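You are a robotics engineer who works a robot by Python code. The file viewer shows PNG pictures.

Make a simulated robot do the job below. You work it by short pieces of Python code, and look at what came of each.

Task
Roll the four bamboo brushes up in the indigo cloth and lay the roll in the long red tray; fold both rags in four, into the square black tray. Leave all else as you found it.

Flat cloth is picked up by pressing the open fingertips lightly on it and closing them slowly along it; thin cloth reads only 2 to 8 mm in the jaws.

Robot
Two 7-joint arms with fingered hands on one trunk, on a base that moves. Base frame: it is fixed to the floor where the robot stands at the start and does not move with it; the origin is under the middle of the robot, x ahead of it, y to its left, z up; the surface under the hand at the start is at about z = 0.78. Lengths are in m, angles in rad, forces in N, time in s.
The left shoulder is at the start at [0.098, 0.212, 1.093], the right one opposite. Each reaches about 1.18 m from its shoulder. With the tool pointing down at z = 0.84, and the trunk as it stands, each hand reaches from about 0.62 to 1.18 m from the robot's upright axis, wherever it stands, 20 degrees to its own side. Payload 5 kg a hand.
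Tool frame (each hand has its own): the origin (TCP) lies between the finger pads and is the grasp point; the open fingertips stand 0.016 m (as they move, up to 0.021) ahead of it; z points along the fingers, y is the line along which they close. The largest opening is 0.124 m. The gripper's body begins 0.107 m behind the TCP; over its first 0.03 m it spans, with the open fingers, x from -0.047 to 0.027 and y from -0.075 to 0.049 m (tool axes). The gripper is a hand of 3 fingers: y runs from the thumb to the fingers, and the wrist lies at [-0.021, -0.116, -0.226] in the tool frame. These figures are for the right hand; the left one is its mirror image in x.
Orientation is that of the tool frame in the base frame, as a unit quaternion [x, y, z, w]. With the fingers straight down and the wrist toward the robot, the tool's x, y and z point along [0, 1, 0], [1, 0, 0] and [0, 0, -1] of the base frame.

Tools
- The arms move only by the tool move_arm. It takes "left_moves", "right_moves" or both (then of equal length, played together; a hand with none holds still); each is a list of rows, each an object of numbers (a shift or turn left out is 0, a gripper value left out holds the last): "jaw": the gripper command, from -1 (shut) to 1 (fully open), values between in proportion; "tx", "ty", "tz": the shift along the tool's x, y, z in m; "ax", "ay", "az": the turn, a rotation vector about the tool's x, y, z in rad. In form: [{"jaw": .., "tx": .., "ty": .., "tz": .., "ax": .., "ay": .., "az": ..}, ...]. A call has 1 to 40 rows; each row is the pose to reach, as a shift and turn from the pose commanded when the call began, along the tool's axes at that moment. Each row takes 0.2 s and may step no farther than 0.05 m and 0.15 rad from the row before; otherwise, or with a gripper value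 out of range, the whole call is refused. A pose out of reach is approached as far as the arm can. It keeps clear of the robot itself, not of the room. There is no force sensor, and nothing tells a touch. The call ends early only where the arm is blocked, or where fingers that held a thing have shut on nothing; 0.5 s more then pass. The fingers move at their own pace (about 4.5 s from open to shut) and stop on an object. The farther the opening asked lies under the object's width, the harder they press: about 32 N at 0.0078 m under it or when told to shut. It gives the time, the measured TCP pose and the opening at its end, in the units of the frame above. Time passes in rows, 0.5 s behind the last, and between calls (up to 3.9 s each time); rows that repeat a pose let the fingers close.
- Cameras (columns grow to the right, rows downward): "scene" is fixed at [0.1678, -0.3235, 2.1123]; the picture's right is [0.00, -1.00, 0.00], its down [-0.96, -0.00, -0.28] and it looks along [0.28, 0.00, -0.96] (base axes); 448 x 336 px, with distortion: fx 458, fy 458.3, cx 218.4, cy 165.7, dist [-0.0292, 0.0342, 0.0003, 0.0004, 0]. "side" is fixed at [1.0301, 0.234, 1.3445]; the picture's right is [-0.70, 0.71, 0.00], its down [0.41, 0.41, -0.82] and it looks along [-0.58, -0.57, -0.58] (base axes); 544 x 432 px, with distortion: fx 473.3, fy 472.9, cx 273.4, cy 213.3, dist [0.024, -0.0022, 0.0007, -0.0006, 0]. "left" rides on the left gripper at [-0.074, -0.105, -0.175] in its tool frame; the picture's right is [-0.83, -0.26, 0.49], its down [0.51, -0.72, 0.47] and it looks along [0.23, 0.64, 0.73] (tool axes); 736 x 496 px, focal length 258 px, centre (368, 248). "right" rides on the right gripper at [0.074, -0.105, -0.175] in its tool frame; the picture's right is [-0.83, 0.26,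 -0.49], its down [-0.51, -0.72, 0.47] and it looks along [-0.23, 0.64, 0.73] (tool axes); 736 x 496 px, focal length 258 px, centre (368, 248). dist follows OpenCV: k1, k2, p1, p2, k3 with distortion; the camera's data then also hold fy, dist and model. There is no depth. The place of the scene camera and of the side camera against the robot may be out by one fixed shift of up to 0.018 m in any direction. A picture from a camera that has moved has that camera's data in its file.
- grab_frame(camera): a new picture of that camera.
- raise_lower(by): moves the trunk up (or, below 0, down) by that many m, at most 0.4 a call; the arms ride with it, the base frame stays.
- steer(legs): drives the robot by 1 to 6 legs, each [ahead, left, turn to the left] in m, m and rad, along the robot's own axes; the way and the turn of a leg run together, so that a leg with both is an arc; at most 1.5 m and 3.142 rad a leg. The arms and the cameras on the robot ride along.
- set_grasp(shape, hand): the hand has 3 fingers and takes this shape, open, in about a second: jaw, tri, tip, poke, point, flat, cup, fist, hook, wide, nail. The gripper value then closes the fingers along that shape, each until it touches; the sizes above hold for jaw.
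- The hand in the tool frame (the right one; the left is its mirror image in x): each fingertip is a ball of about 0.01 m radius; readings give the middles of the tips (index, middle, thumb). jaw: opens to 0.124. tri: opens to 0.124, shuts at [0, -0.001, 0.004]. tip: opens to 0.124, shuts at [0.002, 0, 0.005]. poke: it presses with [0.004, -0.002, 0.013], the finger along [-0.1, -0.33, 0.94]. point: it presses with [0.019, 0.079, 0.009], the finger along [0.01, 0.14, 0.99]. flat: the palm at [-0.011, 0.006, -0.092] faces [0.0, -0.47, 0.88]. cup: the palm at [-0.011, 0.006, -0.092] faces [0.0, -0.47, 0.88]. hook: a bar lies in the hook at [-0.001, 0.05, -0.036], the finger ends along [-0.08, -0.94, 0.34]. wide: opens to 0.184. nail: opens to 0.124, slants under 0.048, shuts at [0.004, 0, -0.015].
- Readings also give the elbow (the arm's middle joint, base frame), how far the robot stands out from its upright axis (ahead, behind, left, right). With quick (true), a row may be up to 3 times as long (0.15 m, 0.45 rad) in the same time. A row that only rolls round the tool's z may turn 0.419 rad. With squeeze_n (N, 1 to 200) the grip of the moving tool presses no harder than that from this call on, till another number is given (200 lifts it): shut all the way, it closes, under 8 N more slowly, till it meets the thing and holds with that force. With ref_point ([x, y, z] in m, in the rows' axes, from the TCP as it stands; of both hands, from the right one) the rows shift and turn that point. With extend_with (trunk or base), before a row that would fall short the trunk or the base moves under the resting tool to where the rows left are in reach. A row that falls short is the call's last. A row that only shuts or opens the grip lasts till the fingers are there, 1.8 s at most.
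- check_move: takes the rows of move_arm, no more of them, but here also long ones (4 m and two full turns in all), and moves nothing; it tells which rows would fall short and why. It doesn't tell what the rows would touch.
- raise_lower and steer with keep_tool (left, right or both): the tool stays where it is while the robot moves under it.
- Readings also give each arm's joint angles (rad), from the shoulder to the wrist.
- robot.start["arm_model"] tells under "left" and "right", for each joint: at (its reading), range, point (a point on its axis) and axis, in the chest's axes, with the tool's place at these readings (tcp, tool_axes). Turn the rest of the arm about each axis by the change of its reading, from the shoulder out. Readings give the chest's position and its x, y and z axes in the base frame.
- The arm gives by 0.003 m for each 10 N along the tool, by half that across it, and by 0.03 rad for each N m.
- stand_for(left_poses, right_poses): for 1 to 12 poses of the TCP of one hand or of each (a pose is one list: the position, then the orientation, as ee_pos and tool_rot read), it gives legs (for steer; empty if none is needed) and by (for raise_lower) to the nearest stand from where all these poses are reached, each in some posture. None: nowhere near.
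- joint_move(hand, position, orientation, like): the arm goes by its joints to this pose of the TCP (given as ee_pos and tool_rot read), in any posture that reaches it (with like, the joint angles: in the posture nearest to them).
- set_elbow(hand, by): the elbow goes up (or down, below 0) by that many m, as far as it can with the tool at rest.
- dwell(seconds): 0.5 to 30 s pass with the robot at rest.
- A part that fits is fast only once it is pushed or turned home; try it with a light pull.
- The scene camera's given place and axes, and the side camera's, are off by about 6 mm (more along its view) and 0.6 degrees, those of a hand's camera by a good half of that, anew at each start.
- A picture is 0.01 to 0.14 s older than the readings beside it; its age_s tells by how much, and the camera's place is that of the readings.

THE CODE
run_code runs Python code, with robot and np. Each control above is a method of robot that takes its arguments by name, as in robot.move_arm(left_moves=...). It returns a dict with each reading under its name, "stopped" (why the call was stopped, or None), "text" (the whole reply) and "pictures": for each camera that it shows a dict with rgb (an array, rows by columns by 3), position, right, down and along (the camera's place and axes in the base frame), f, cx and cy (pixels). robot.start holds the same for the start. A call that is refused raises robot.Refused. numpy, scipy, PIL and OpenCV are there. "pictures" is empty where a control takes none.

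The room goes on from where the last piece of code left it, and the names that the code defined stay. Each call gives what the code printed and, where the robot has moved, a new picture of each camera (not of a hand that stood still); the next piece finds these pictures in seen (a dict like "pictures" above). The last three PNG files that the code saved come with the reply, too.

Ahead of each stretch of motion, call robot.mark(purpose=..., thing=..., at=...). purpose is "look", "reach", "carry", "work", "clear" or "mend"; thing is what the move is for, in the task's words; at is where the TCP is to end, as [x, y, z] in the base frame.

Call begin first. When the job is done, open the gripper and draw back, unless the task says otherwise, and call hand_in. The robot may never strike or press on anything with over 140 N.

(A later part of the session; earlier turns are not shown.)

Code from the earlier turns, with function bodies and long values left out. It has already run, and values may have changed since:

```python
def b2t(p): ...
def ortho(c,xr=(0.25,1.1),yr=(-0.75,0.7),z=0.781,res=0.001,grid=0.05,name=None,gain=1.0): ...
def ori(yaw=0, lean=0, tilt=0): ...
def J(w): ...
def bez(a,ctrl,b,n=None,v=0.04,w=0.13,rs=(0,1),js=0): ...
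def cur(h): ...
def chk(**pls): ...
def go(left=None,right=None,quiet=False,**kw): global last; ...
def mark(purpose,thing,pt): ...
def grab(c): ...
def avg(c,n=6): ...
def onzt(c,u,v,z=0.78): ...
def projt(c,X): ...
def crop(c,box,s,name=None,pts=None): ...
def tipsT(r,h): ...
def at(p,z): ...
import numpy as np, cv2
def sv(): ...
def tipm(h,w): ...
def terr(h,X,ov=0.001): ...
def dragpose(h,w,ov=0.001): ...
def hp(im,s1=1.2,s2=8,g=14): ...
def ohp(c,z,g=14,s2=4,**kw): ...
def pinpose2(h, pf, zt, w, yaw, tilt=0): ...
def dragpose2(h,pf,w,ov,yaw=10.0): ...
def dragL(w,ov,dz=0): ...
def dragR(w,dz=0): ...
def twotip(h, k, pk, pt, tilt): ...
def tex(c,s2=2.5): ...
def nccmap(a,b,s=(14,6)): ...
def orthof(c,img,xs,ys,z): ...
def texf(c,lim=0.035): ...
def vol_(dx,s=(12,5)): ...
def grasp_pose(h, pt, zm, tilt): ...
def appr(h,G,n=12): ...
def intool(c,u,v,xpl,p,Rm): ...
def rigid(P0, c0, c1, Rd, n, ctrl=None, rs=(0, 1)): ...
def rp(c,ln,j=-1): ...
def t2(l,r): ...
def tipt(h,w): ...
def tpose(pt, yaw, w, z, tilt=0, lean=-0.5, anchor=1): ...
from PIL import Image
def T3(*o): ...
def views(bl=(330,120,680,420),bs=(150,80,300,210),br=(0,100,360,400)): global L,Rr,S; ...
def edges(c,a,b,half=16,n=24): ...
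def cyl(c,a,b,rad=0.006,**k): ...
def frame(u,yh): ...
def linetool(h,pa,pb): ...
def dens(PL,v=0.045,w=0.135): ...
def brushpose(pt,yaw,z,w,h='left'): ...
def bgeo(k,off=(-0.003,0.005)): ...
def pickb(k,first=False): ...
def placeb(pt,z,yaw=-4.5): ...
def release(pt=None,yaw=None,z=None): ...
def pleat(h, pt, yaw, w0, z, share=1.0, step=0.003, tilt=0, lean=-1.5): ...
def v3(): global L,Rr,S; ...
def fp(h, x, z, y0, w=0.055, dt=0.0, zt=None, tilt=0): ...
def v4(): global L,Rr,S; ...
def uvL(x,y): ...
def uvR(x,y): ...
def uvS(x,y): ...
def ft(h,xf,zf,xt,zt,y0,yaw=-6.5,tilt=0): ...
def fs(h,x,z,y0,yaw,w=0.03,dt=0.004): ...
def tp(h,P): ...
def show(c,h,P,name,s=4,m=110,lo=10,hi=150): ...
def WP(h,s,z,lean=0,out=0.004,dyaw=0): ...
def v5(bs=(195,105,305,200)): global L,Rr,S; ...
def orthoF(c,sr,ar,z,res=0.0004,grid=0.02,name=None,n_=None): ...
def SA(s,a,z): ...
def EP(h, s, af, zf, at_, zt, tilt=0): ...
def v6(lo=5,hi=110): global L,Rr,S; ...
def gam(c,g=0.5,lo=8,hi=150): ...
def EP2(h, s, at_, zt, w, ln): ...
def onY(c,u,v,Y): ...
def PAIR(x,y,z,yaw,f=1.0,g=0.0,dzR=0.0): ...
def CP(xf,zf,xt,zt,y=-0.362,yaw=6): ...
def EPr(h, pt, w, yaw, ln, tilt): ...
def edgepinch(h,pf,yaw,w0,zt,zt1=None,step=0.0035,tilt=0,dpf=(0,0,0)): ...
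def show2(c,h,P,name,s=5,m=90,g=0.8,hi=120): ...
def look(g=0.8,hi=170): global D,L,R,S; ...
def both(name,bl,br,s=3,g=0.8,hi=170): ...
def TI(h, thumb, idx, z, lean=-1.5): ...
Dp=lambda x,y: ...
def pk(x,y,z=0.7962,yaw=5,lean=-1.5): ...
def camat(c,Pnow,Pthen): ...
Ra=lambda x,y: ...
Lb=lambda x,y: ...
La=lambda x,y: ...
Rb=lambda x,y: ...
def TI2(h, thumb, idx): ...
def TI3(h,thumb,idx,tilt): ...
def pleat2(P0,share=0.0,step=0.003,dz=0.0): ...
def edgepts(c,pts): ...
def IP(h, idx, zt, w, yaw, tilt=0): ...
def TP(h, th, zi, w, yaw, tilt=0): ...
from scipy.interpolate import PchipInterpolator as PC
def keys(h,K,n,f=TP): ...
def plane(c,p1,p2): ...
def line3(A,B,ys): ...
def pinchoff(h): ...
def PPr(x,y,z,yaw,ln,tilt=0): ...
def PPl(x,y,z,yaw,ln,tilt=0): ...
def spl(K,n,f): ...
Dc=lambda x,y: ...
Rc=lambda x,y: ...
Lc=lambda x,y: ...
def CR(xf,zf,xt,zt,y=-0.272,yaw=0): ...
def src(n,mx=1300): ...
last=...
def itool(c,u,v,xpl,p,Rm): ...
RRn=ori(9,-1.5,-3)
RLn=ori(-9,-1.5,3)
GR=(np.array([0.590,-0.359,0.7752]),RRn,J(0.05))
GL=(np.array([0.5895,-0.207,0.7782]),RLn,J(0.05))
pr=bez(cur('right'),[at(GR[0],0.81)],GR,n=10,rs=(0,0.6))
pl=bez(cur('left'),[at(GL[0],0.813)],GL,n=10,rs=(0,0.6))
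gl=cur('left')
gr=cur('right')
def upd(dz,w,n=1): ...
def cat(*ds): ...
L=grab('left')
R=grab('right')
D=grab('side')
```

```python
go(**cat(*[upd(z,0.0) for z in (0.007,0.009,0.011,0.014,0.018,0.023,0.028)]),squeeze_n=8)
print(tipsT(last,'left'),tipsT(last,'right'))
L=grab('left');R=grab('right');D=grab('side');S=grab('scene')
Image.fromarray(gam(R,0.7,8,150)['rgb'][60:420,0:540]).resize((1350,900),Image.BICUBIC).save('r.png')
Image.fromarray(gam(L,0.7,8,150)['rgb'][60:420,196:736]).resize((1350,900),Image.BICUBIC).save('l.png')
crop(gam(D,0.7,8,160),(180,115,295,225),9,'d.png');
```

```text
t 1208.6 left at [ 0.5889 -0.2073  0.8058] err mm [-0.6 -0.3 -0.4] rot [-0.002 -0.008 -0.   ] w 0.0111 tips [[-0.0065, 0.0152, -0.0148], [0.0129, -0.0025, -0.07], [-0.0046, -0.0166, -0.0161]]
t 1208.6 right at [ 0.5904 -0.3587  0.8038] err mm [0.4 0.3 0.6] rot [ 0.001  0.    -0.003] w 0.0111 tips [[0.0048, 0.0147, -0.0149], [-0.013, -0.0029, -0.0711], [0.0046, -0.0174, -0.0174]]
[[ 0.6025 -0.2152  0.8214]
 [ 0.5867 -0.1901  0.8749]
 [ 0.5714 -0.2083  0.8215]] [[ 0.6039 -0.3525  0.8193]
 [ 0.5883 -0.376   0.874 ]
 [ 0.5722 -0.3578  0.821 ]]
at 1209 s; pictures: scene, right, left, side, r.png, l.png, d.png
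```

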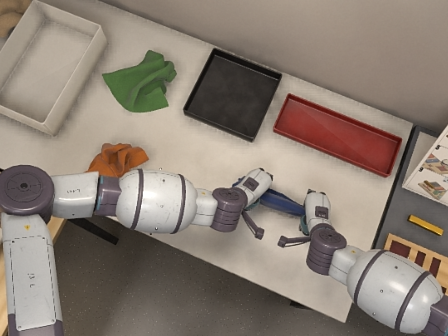

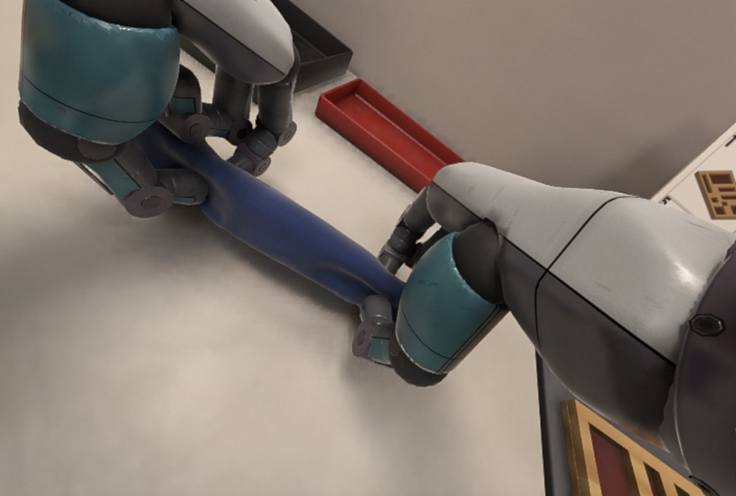

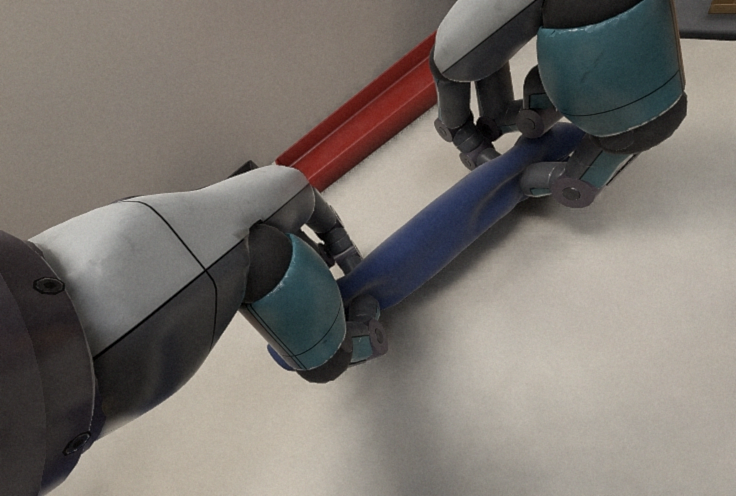

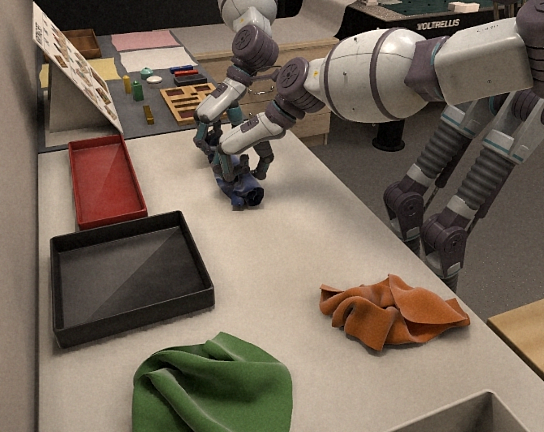

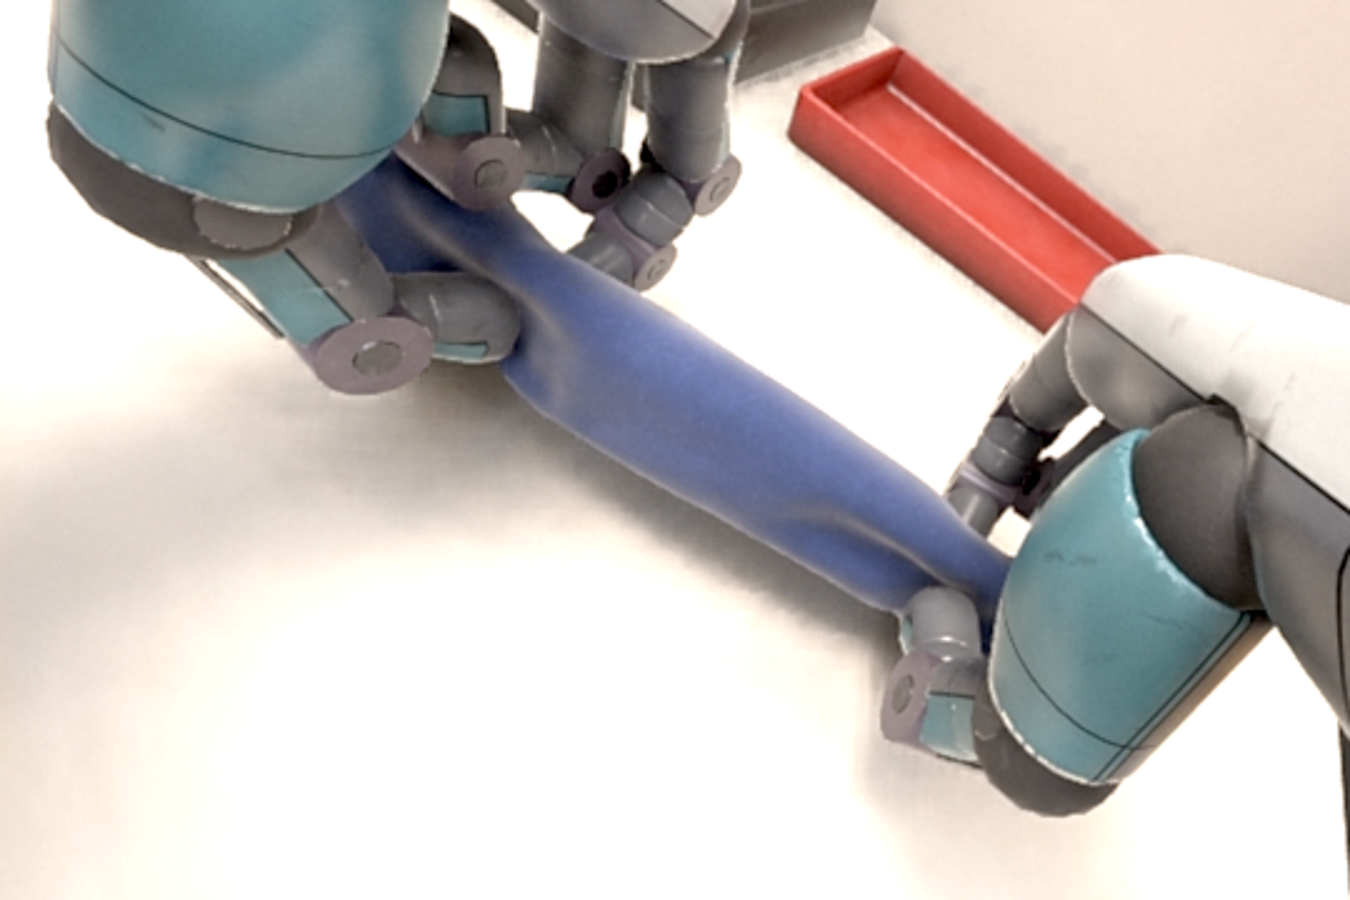

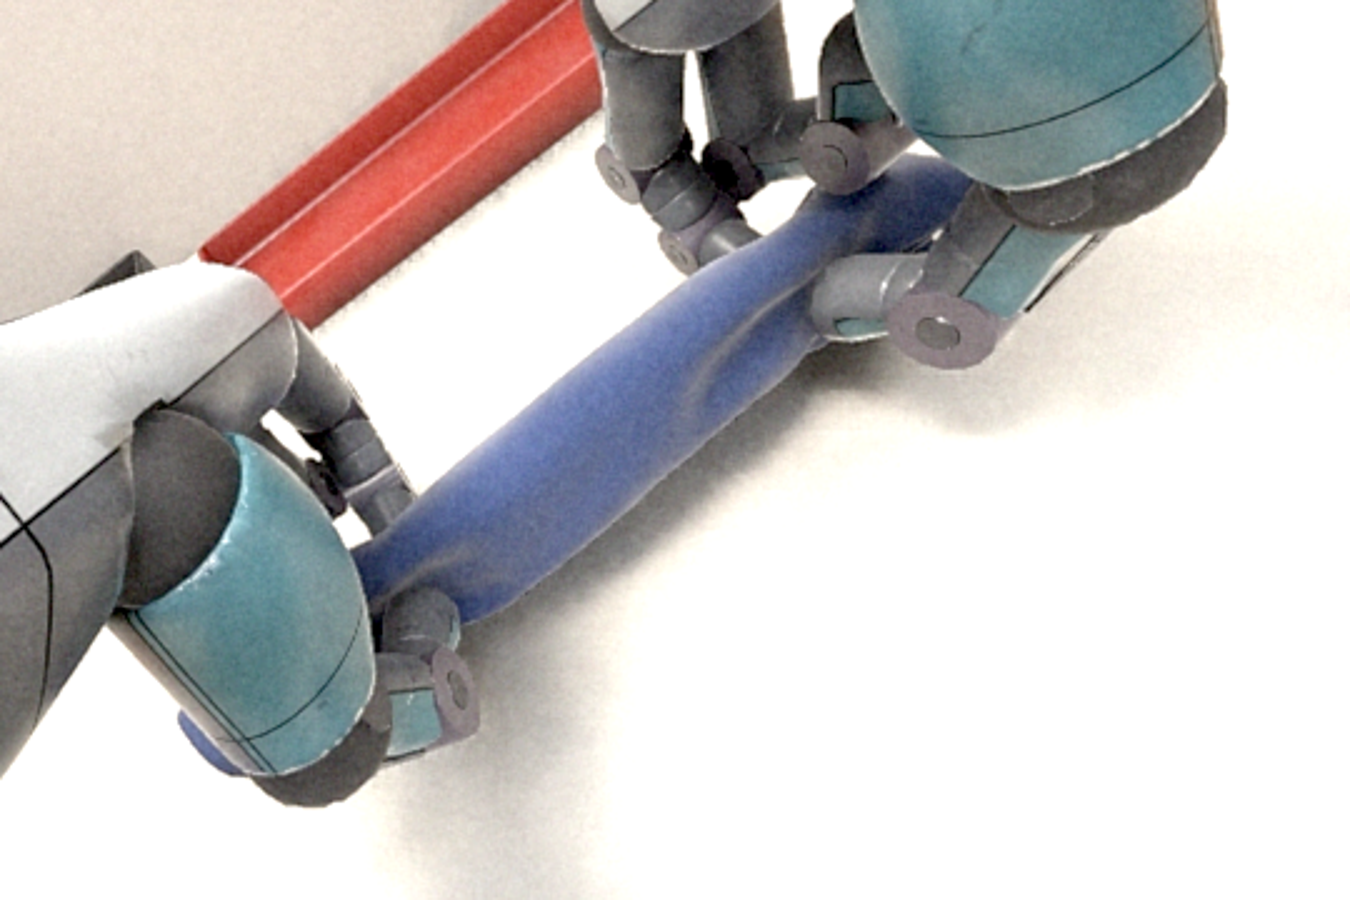

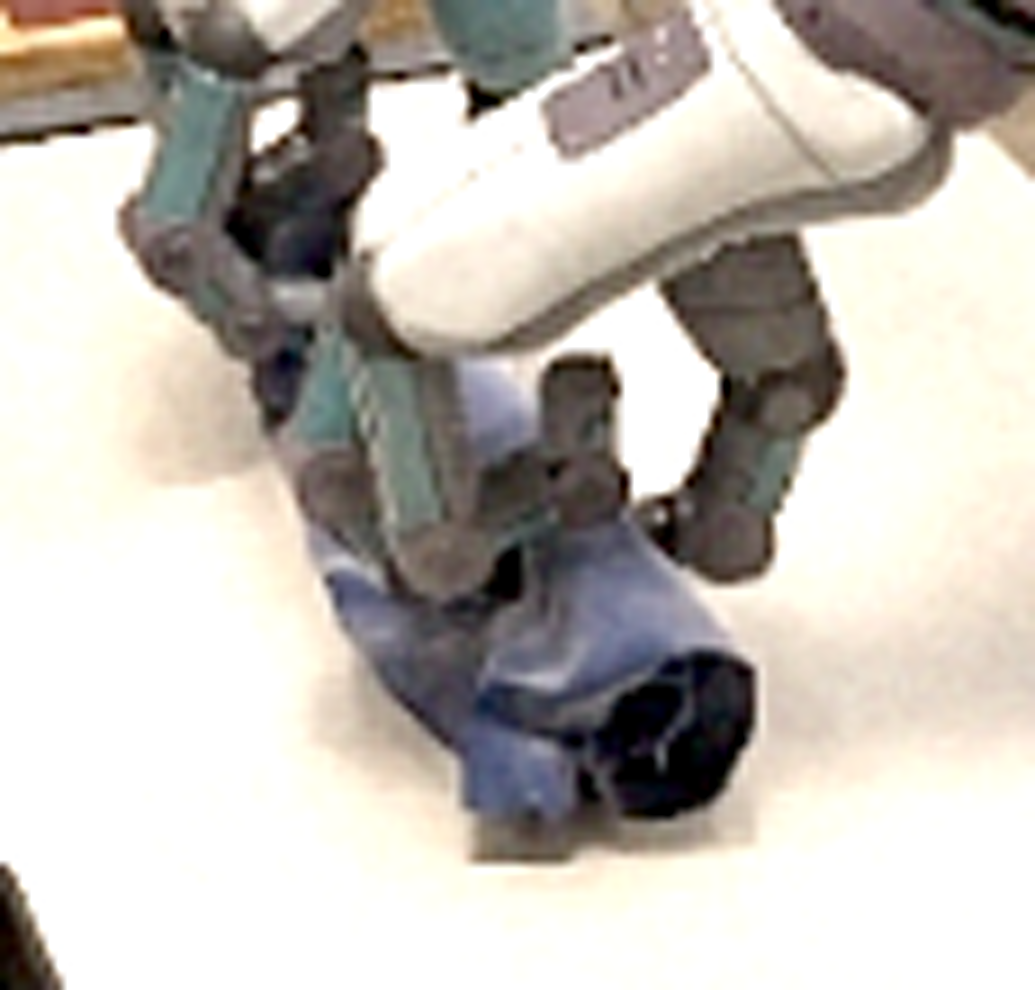

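```python
P0={h:cur(h) for h in('left','right')};c0=(P0['left'][0]+P0['right'][0])/2;print(c0)
def shift(c): return {h:(P0[h][0]+np.array(c)-c0,P0[h][1],-1) for h in P0}
fin=shift([0.872,-0.373,0.794])
chk(left=[fin['left']],right=[fin['right']])
pp=rigid(P0,c0,np.array([0.755,-0.365,0.846]),np.eye(3),11,[at(c0,0.848),np.array([0.68,-0.35,0.848])])
go(left=pp['left'],right=pp['right'],squeeze_n=8)
L=grab('left');R=grab('right');D=grab('side');S=grab('scene')
Image.fromarray(gam(R,0.7,8,150)['rgb'][60:420,0:540]).resize((1080,720),Image.BICUBIC).save('r.png')
ortho(gam(S,0.7,8,200),(0.66,0.96),(-0.58,-0.14),0.84,0.0004,0.02,'s.png')
u,v=projt(D,[0.755,-0.3,0.84])[0].astype(int);crop(gam(D,0.7,8,160),(u-55,v-55,u+55,v+55),9,'d.png');
```

```text
[ 0.5897 -0.283   0.8047]
CHECK every row is in reach
left fingertips at the last pose, as now bent (base frame): [[0.688, -0.635, 0.813], [0.683, -0.606, 0.867], [0.662, -0.616, 0.813]]
right fingertips at the last pose, as now bent (base frame): [[0.634, -0.761, 0.808], [0.61, -0.776, 0.863], [0.604, -0.754, 0.809]]
t 1216.5 left at [ 0.7544 -0.29    0.8484] err mm [-0.3 -1.   0.9] rot [-0.003 -0.003 -0.   ] w 0.0111 tips [[-0.0065, 0.0152, -0.0148], [0.0129, -0.0025, -0.07], [-0.0046, -0.0166, -0.0161]]
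t 1216.5 right at [ 0.7555 -0.4412  0.8448] err mm [ 0.2 -0.2  0.3] rot [ 0.003  0.004 -0.   ] w 0.0111 tips [[0.0048, 0.0147, -0.0149], [-0.013, -0.0029, -0.0711], [0.0027, -0.016, -0.017]]
at 1217 s; pictures: scene, right, left, side, r.png, s.png, d.png
```

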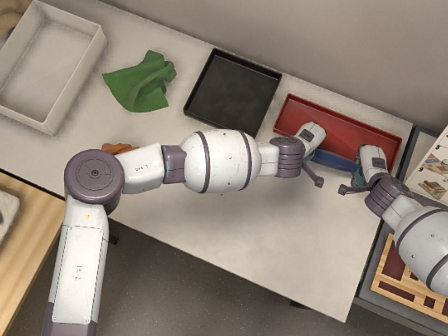

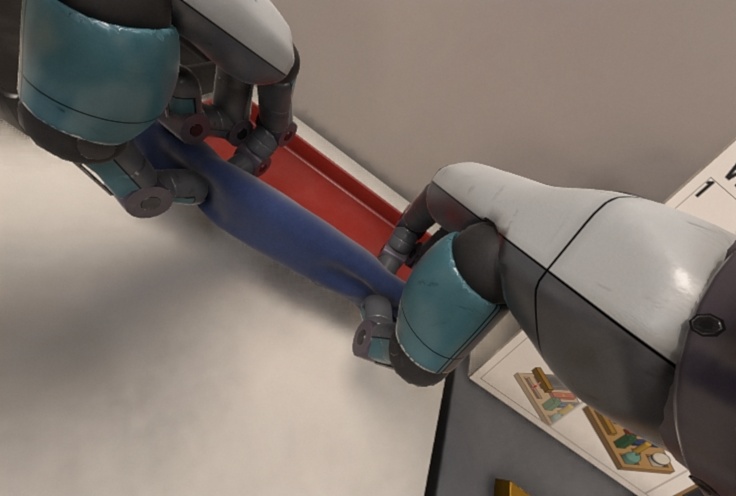

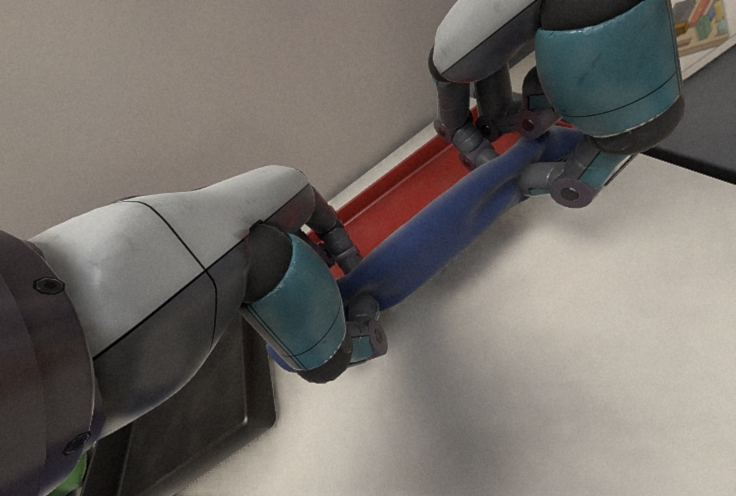

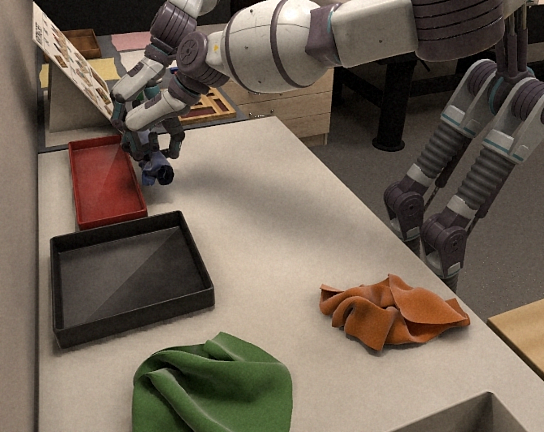

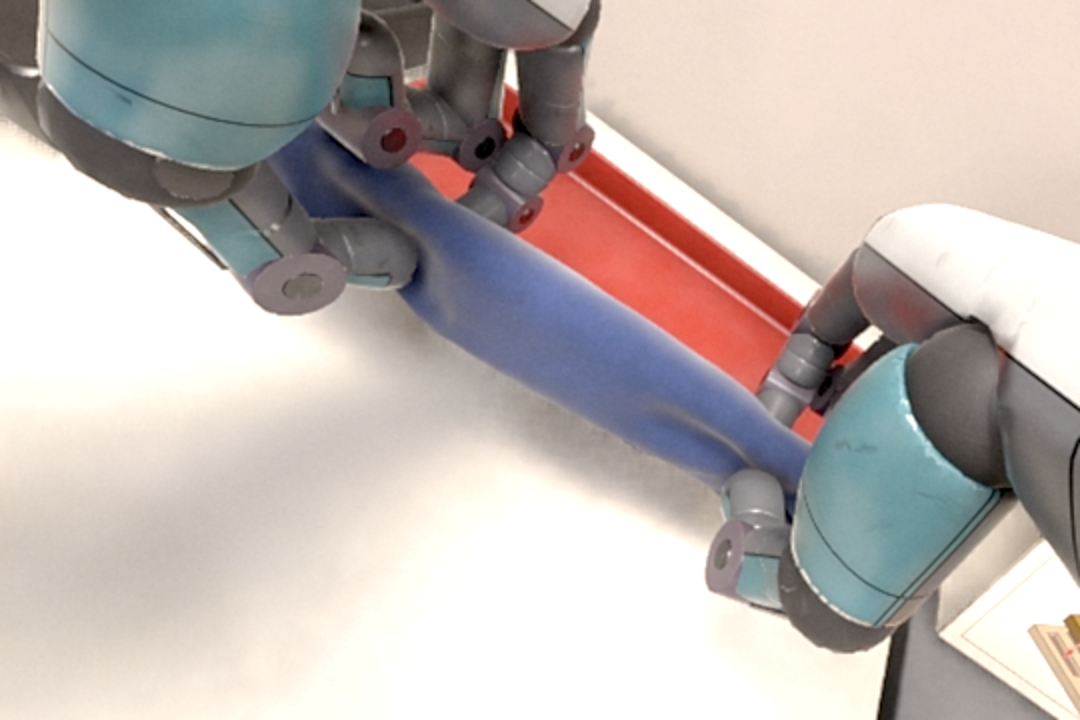

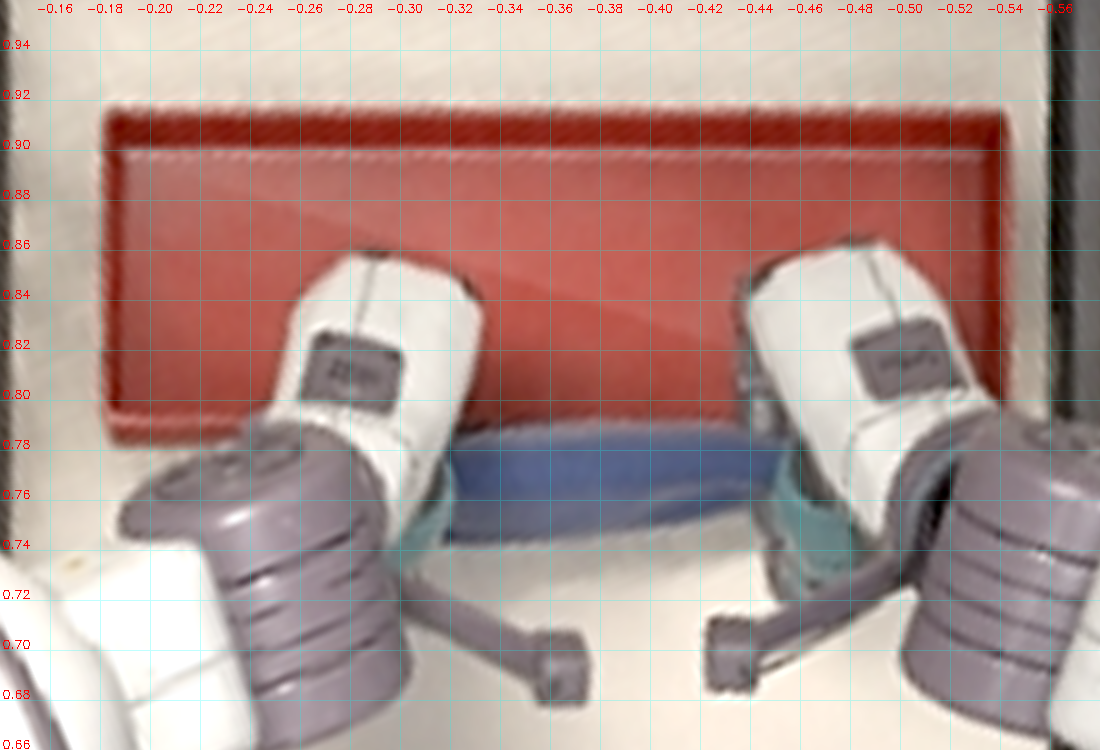

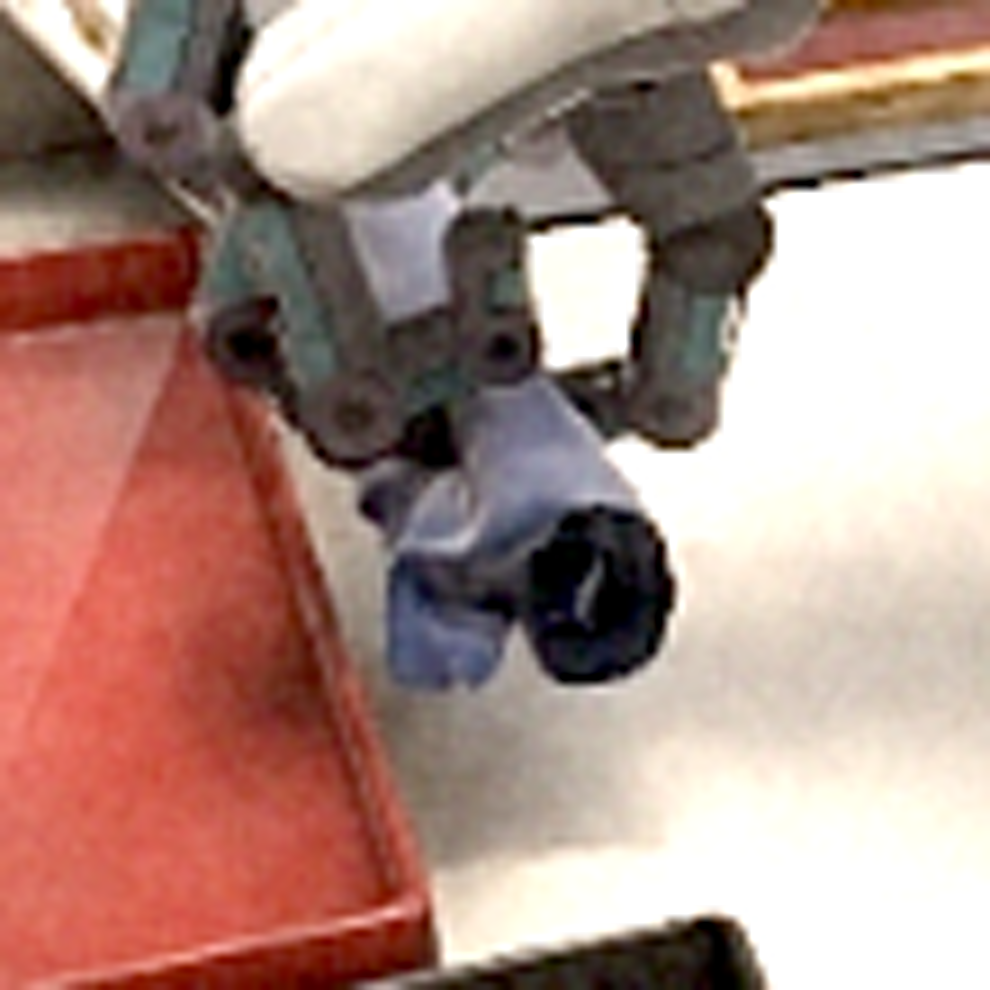

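```python
u0,v0=u-55,v-55
for nm,(x,y),Y in (('tube bottom',(590,685),-0.213),('tube top',(595,505),-0.213),('tube near',(678,590),-0.213),('tube far',(522,590),-0.213),('tail corner',(395,682),-0.235),('tail corner2',(395,682),-0.25),('rim corner',(425,905),-0.181)):
    o=b2t(D['position']);d=onzt(D,u0+x/9-2.5,v0+y/9-0.5,0.7)-o;print(nm,(o+d*(Y-o[1])/d[1]).round(4))
```

```text
tube bottom [ 0.7558 -0.213   0.8389]
tube top [ 0.7486 -0.213   0.8835]
tube near [ 0.7335 -0.213   0.8587]
tube far [ 0.767 -0.213  0.866]
tail corner [ 0.7958 -0.235   0.8362]
tail corner2 [ 0.7949 -0.25    0.8273]
rim corner [ 0.8018 -0.181   0.8112]
at 1217 s; pictures: none, as the robot has not moved
```

```python
K=np.array([(0,0.755,-0.365,0.846),(2,0.785,-0.370,0.834),(4.5,0.83,-0.373,0.829),(7,0.870,-0.373,0.820),(9,0.891,-0.373,0.814),(12,0.890,-0.373,0.8025)])
sp=PC(K[:,0],K[:,1:]);cs=[sp(t) for t in np.linspace(0,12,15)[1:]]
seq=[shift(c) for c in cs]
go(left=[s['left'] for s in seq],right=[s['right'] for s in seq],squeeze_n=8)
print(tipsT(last,'left'),tipsT(last,'right'))
L=grab('left');R=grab('right');D=grab('side');S=grab('scene')
Image.fromarray(gam(R,0.7,8,150)['rgb'][60:420,0:540]).resize((1080,720),Image.BICUBIC).save('r.png')
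Image.fromarray(gam(L,0.7,8,150)['rgb'][60:420,196:736]).resize((1080,720),Image.BICUBIC).save('l.png')
u,v=projt(D,[0.88,-0.28,0.82])[0].astype(int);crop(gam(D,0.7,8,160),(u-55,v-55,u+55,v+55),9,'d.png');
```

```text
t 1220.2 left at [ 0.889  -0.2986  0.8052] err mm [-0.8 -1.6  1.2] rot [-0.003 -0.003 -0.003] w 0.0111 tips [[-0.0065, 0.0152, -0.0148], [0.0129, -0.0025, -0.07], [-0.0031, -0.0176, -0.0156]]
t 1220.2 right at [ 0.8904 -0.4494  0.8016] err mm [ 0.2 -0.4  0.6] rot [ 0.002 -0.002 -0.   ] w 0.0111 tips [[0.0048, 0.0147, -0.0149], [-0.013, -0.0029, -0.0711], [0.0027, -0.016, -0.017]]
[[ 0.9026 -0.3066  0.8208]
 [ 0.8872 -0.2814  0.8743]
 [ 0.8708 -0.2979  0.8204]] [[ 0.9039 -0.4432  0.8172]
 [ 0.8882 -0.4668  0.8718]
 [ 0.8739 -0.4502  0.8183]]
at 1220 s; pictures: scene, right, left, side, r.png, l.png, d.png
```

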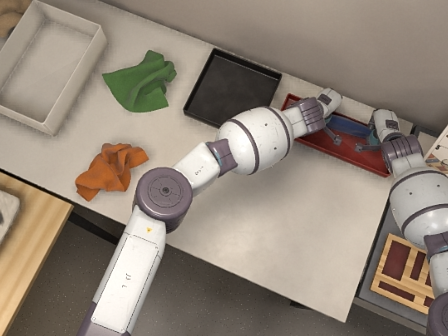

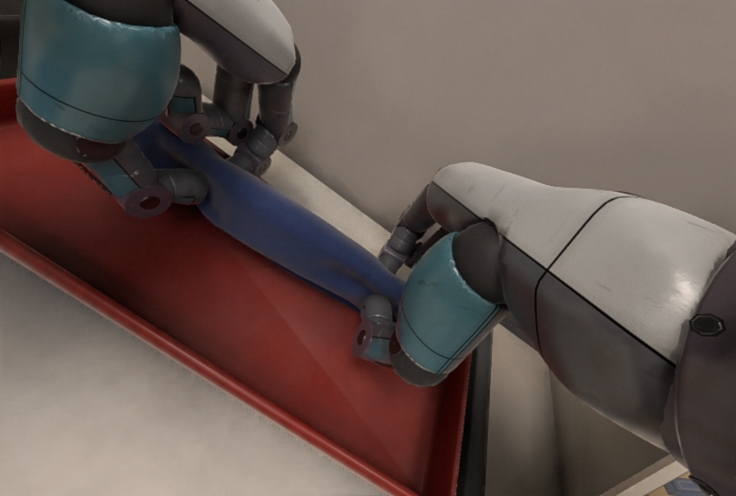

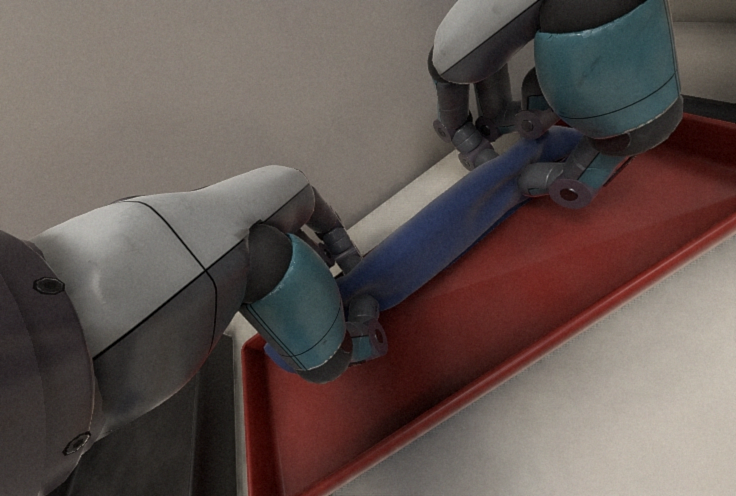

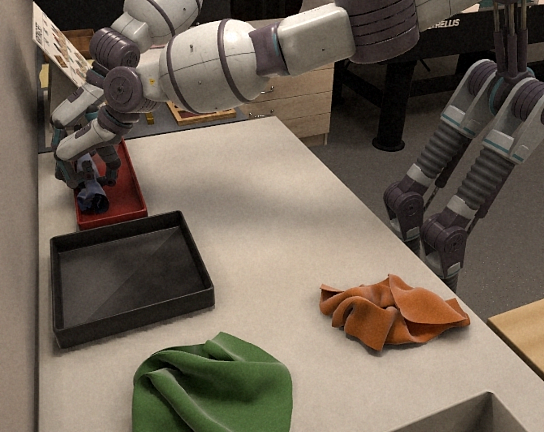

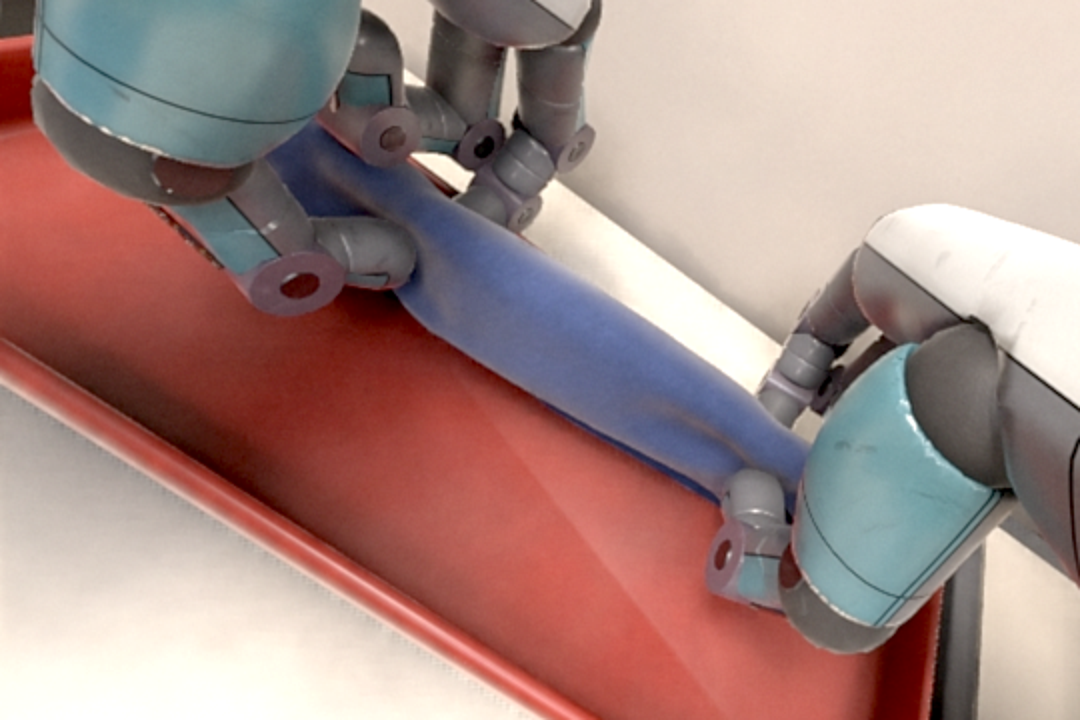

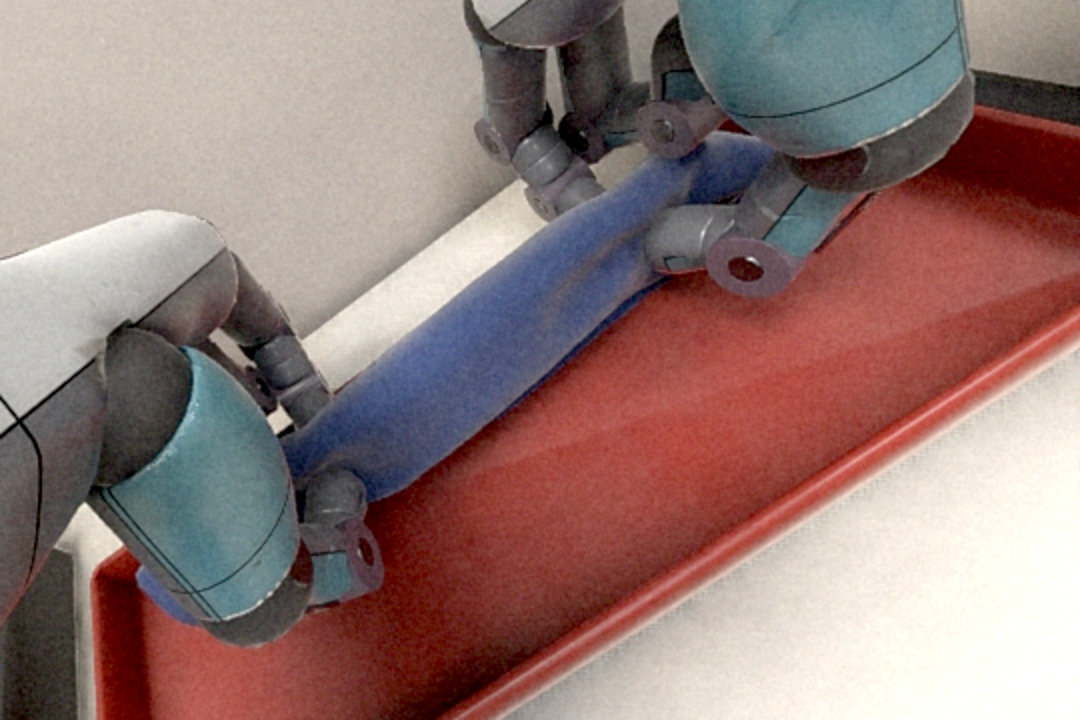

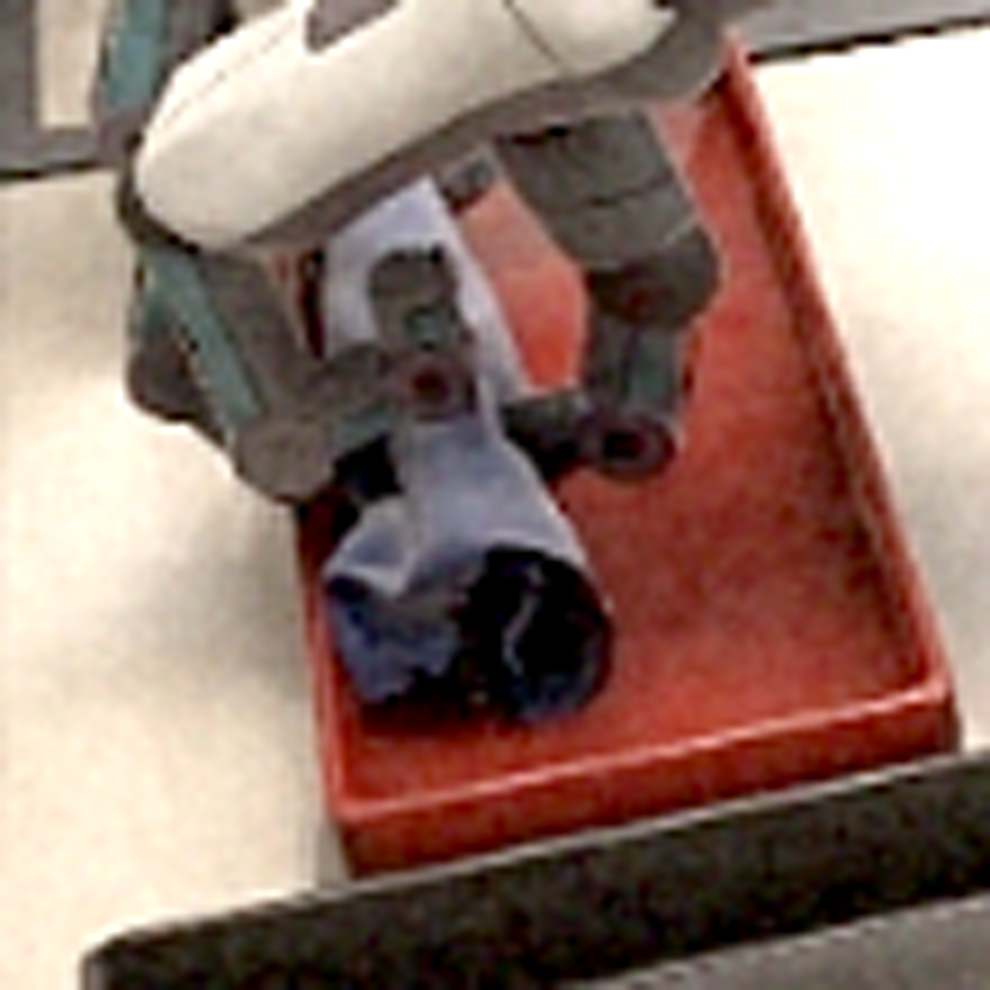

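```python
gl=cur('left');gr=cur('right')
def rel(dx,dz,w): return dict(left=[(gl[0]+[dx,0,dz],gl[1],J(w))],right=[(gr[0]+[dx,0,dz],gr[1],J(w))])
mark('clear','roll of brushes',gr[0]+[-0.03,0,0.08])
go(**cat(rel(-0.001,-0.001,0.016),rel(-0.002,-0.001,0.021),rel(-0.003,0.0,0.026),rel(-0.004,0.002,0.031),rel(-0.004,0.004,0.036),rel(-0.004,0.007,0.041),rel(-0.004,0.011,0.046),rel(-0.004,0.017,0.05),rel(-0.004,0.027,0.05),rel(-0.005,0.042,0.05),rel(-0.008,0.060,0.05)),squeeze_n=25)
look()
Image.fromarray(gam(R,0.7,8,150)['rgb'][60:420,0:540]).resize((1350,900),Image.BICUBIC).save('r.png')
Image.fromarray(gam(L,0.7,8,150)['rgb'][60:420,196:736]).resize((1350,900),Image.BICUBIC).save('l.png')
u,v=projt(D,[0.88,-0.28,0.82])[0].astype(int);crop(gam(D,0.7,8,160),(u-55,v-55,u+55,v+55),9,'d.png');
```

```text
t 1223.6 left at [ 0.8803 -0.2978  0.8662] err mm [-1.5 -0.8  2.2] rot [-0.002 -0.006 -0.003] w 0.0501 tips [[-0.003, 0.0351, -0.0139], [0.0128, -0.0044, -0.0558], [-0.0032, -0.0357, -0.0146]]
t 1223.6 right at [ 0.8824 -0.4481  0.8621] err mm [0.1 0.9 1.1] rot [-0.    -0.001  0.001] w 0.0497 tips [[0.0028, 0.035, -0.0133], [-0.014, -0.0035, -0.0574], [0.0028, -0.0364, -0.0151]]
at 1224 s; pictures: scene, right, left, side, r.png, l.png, d.png
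```

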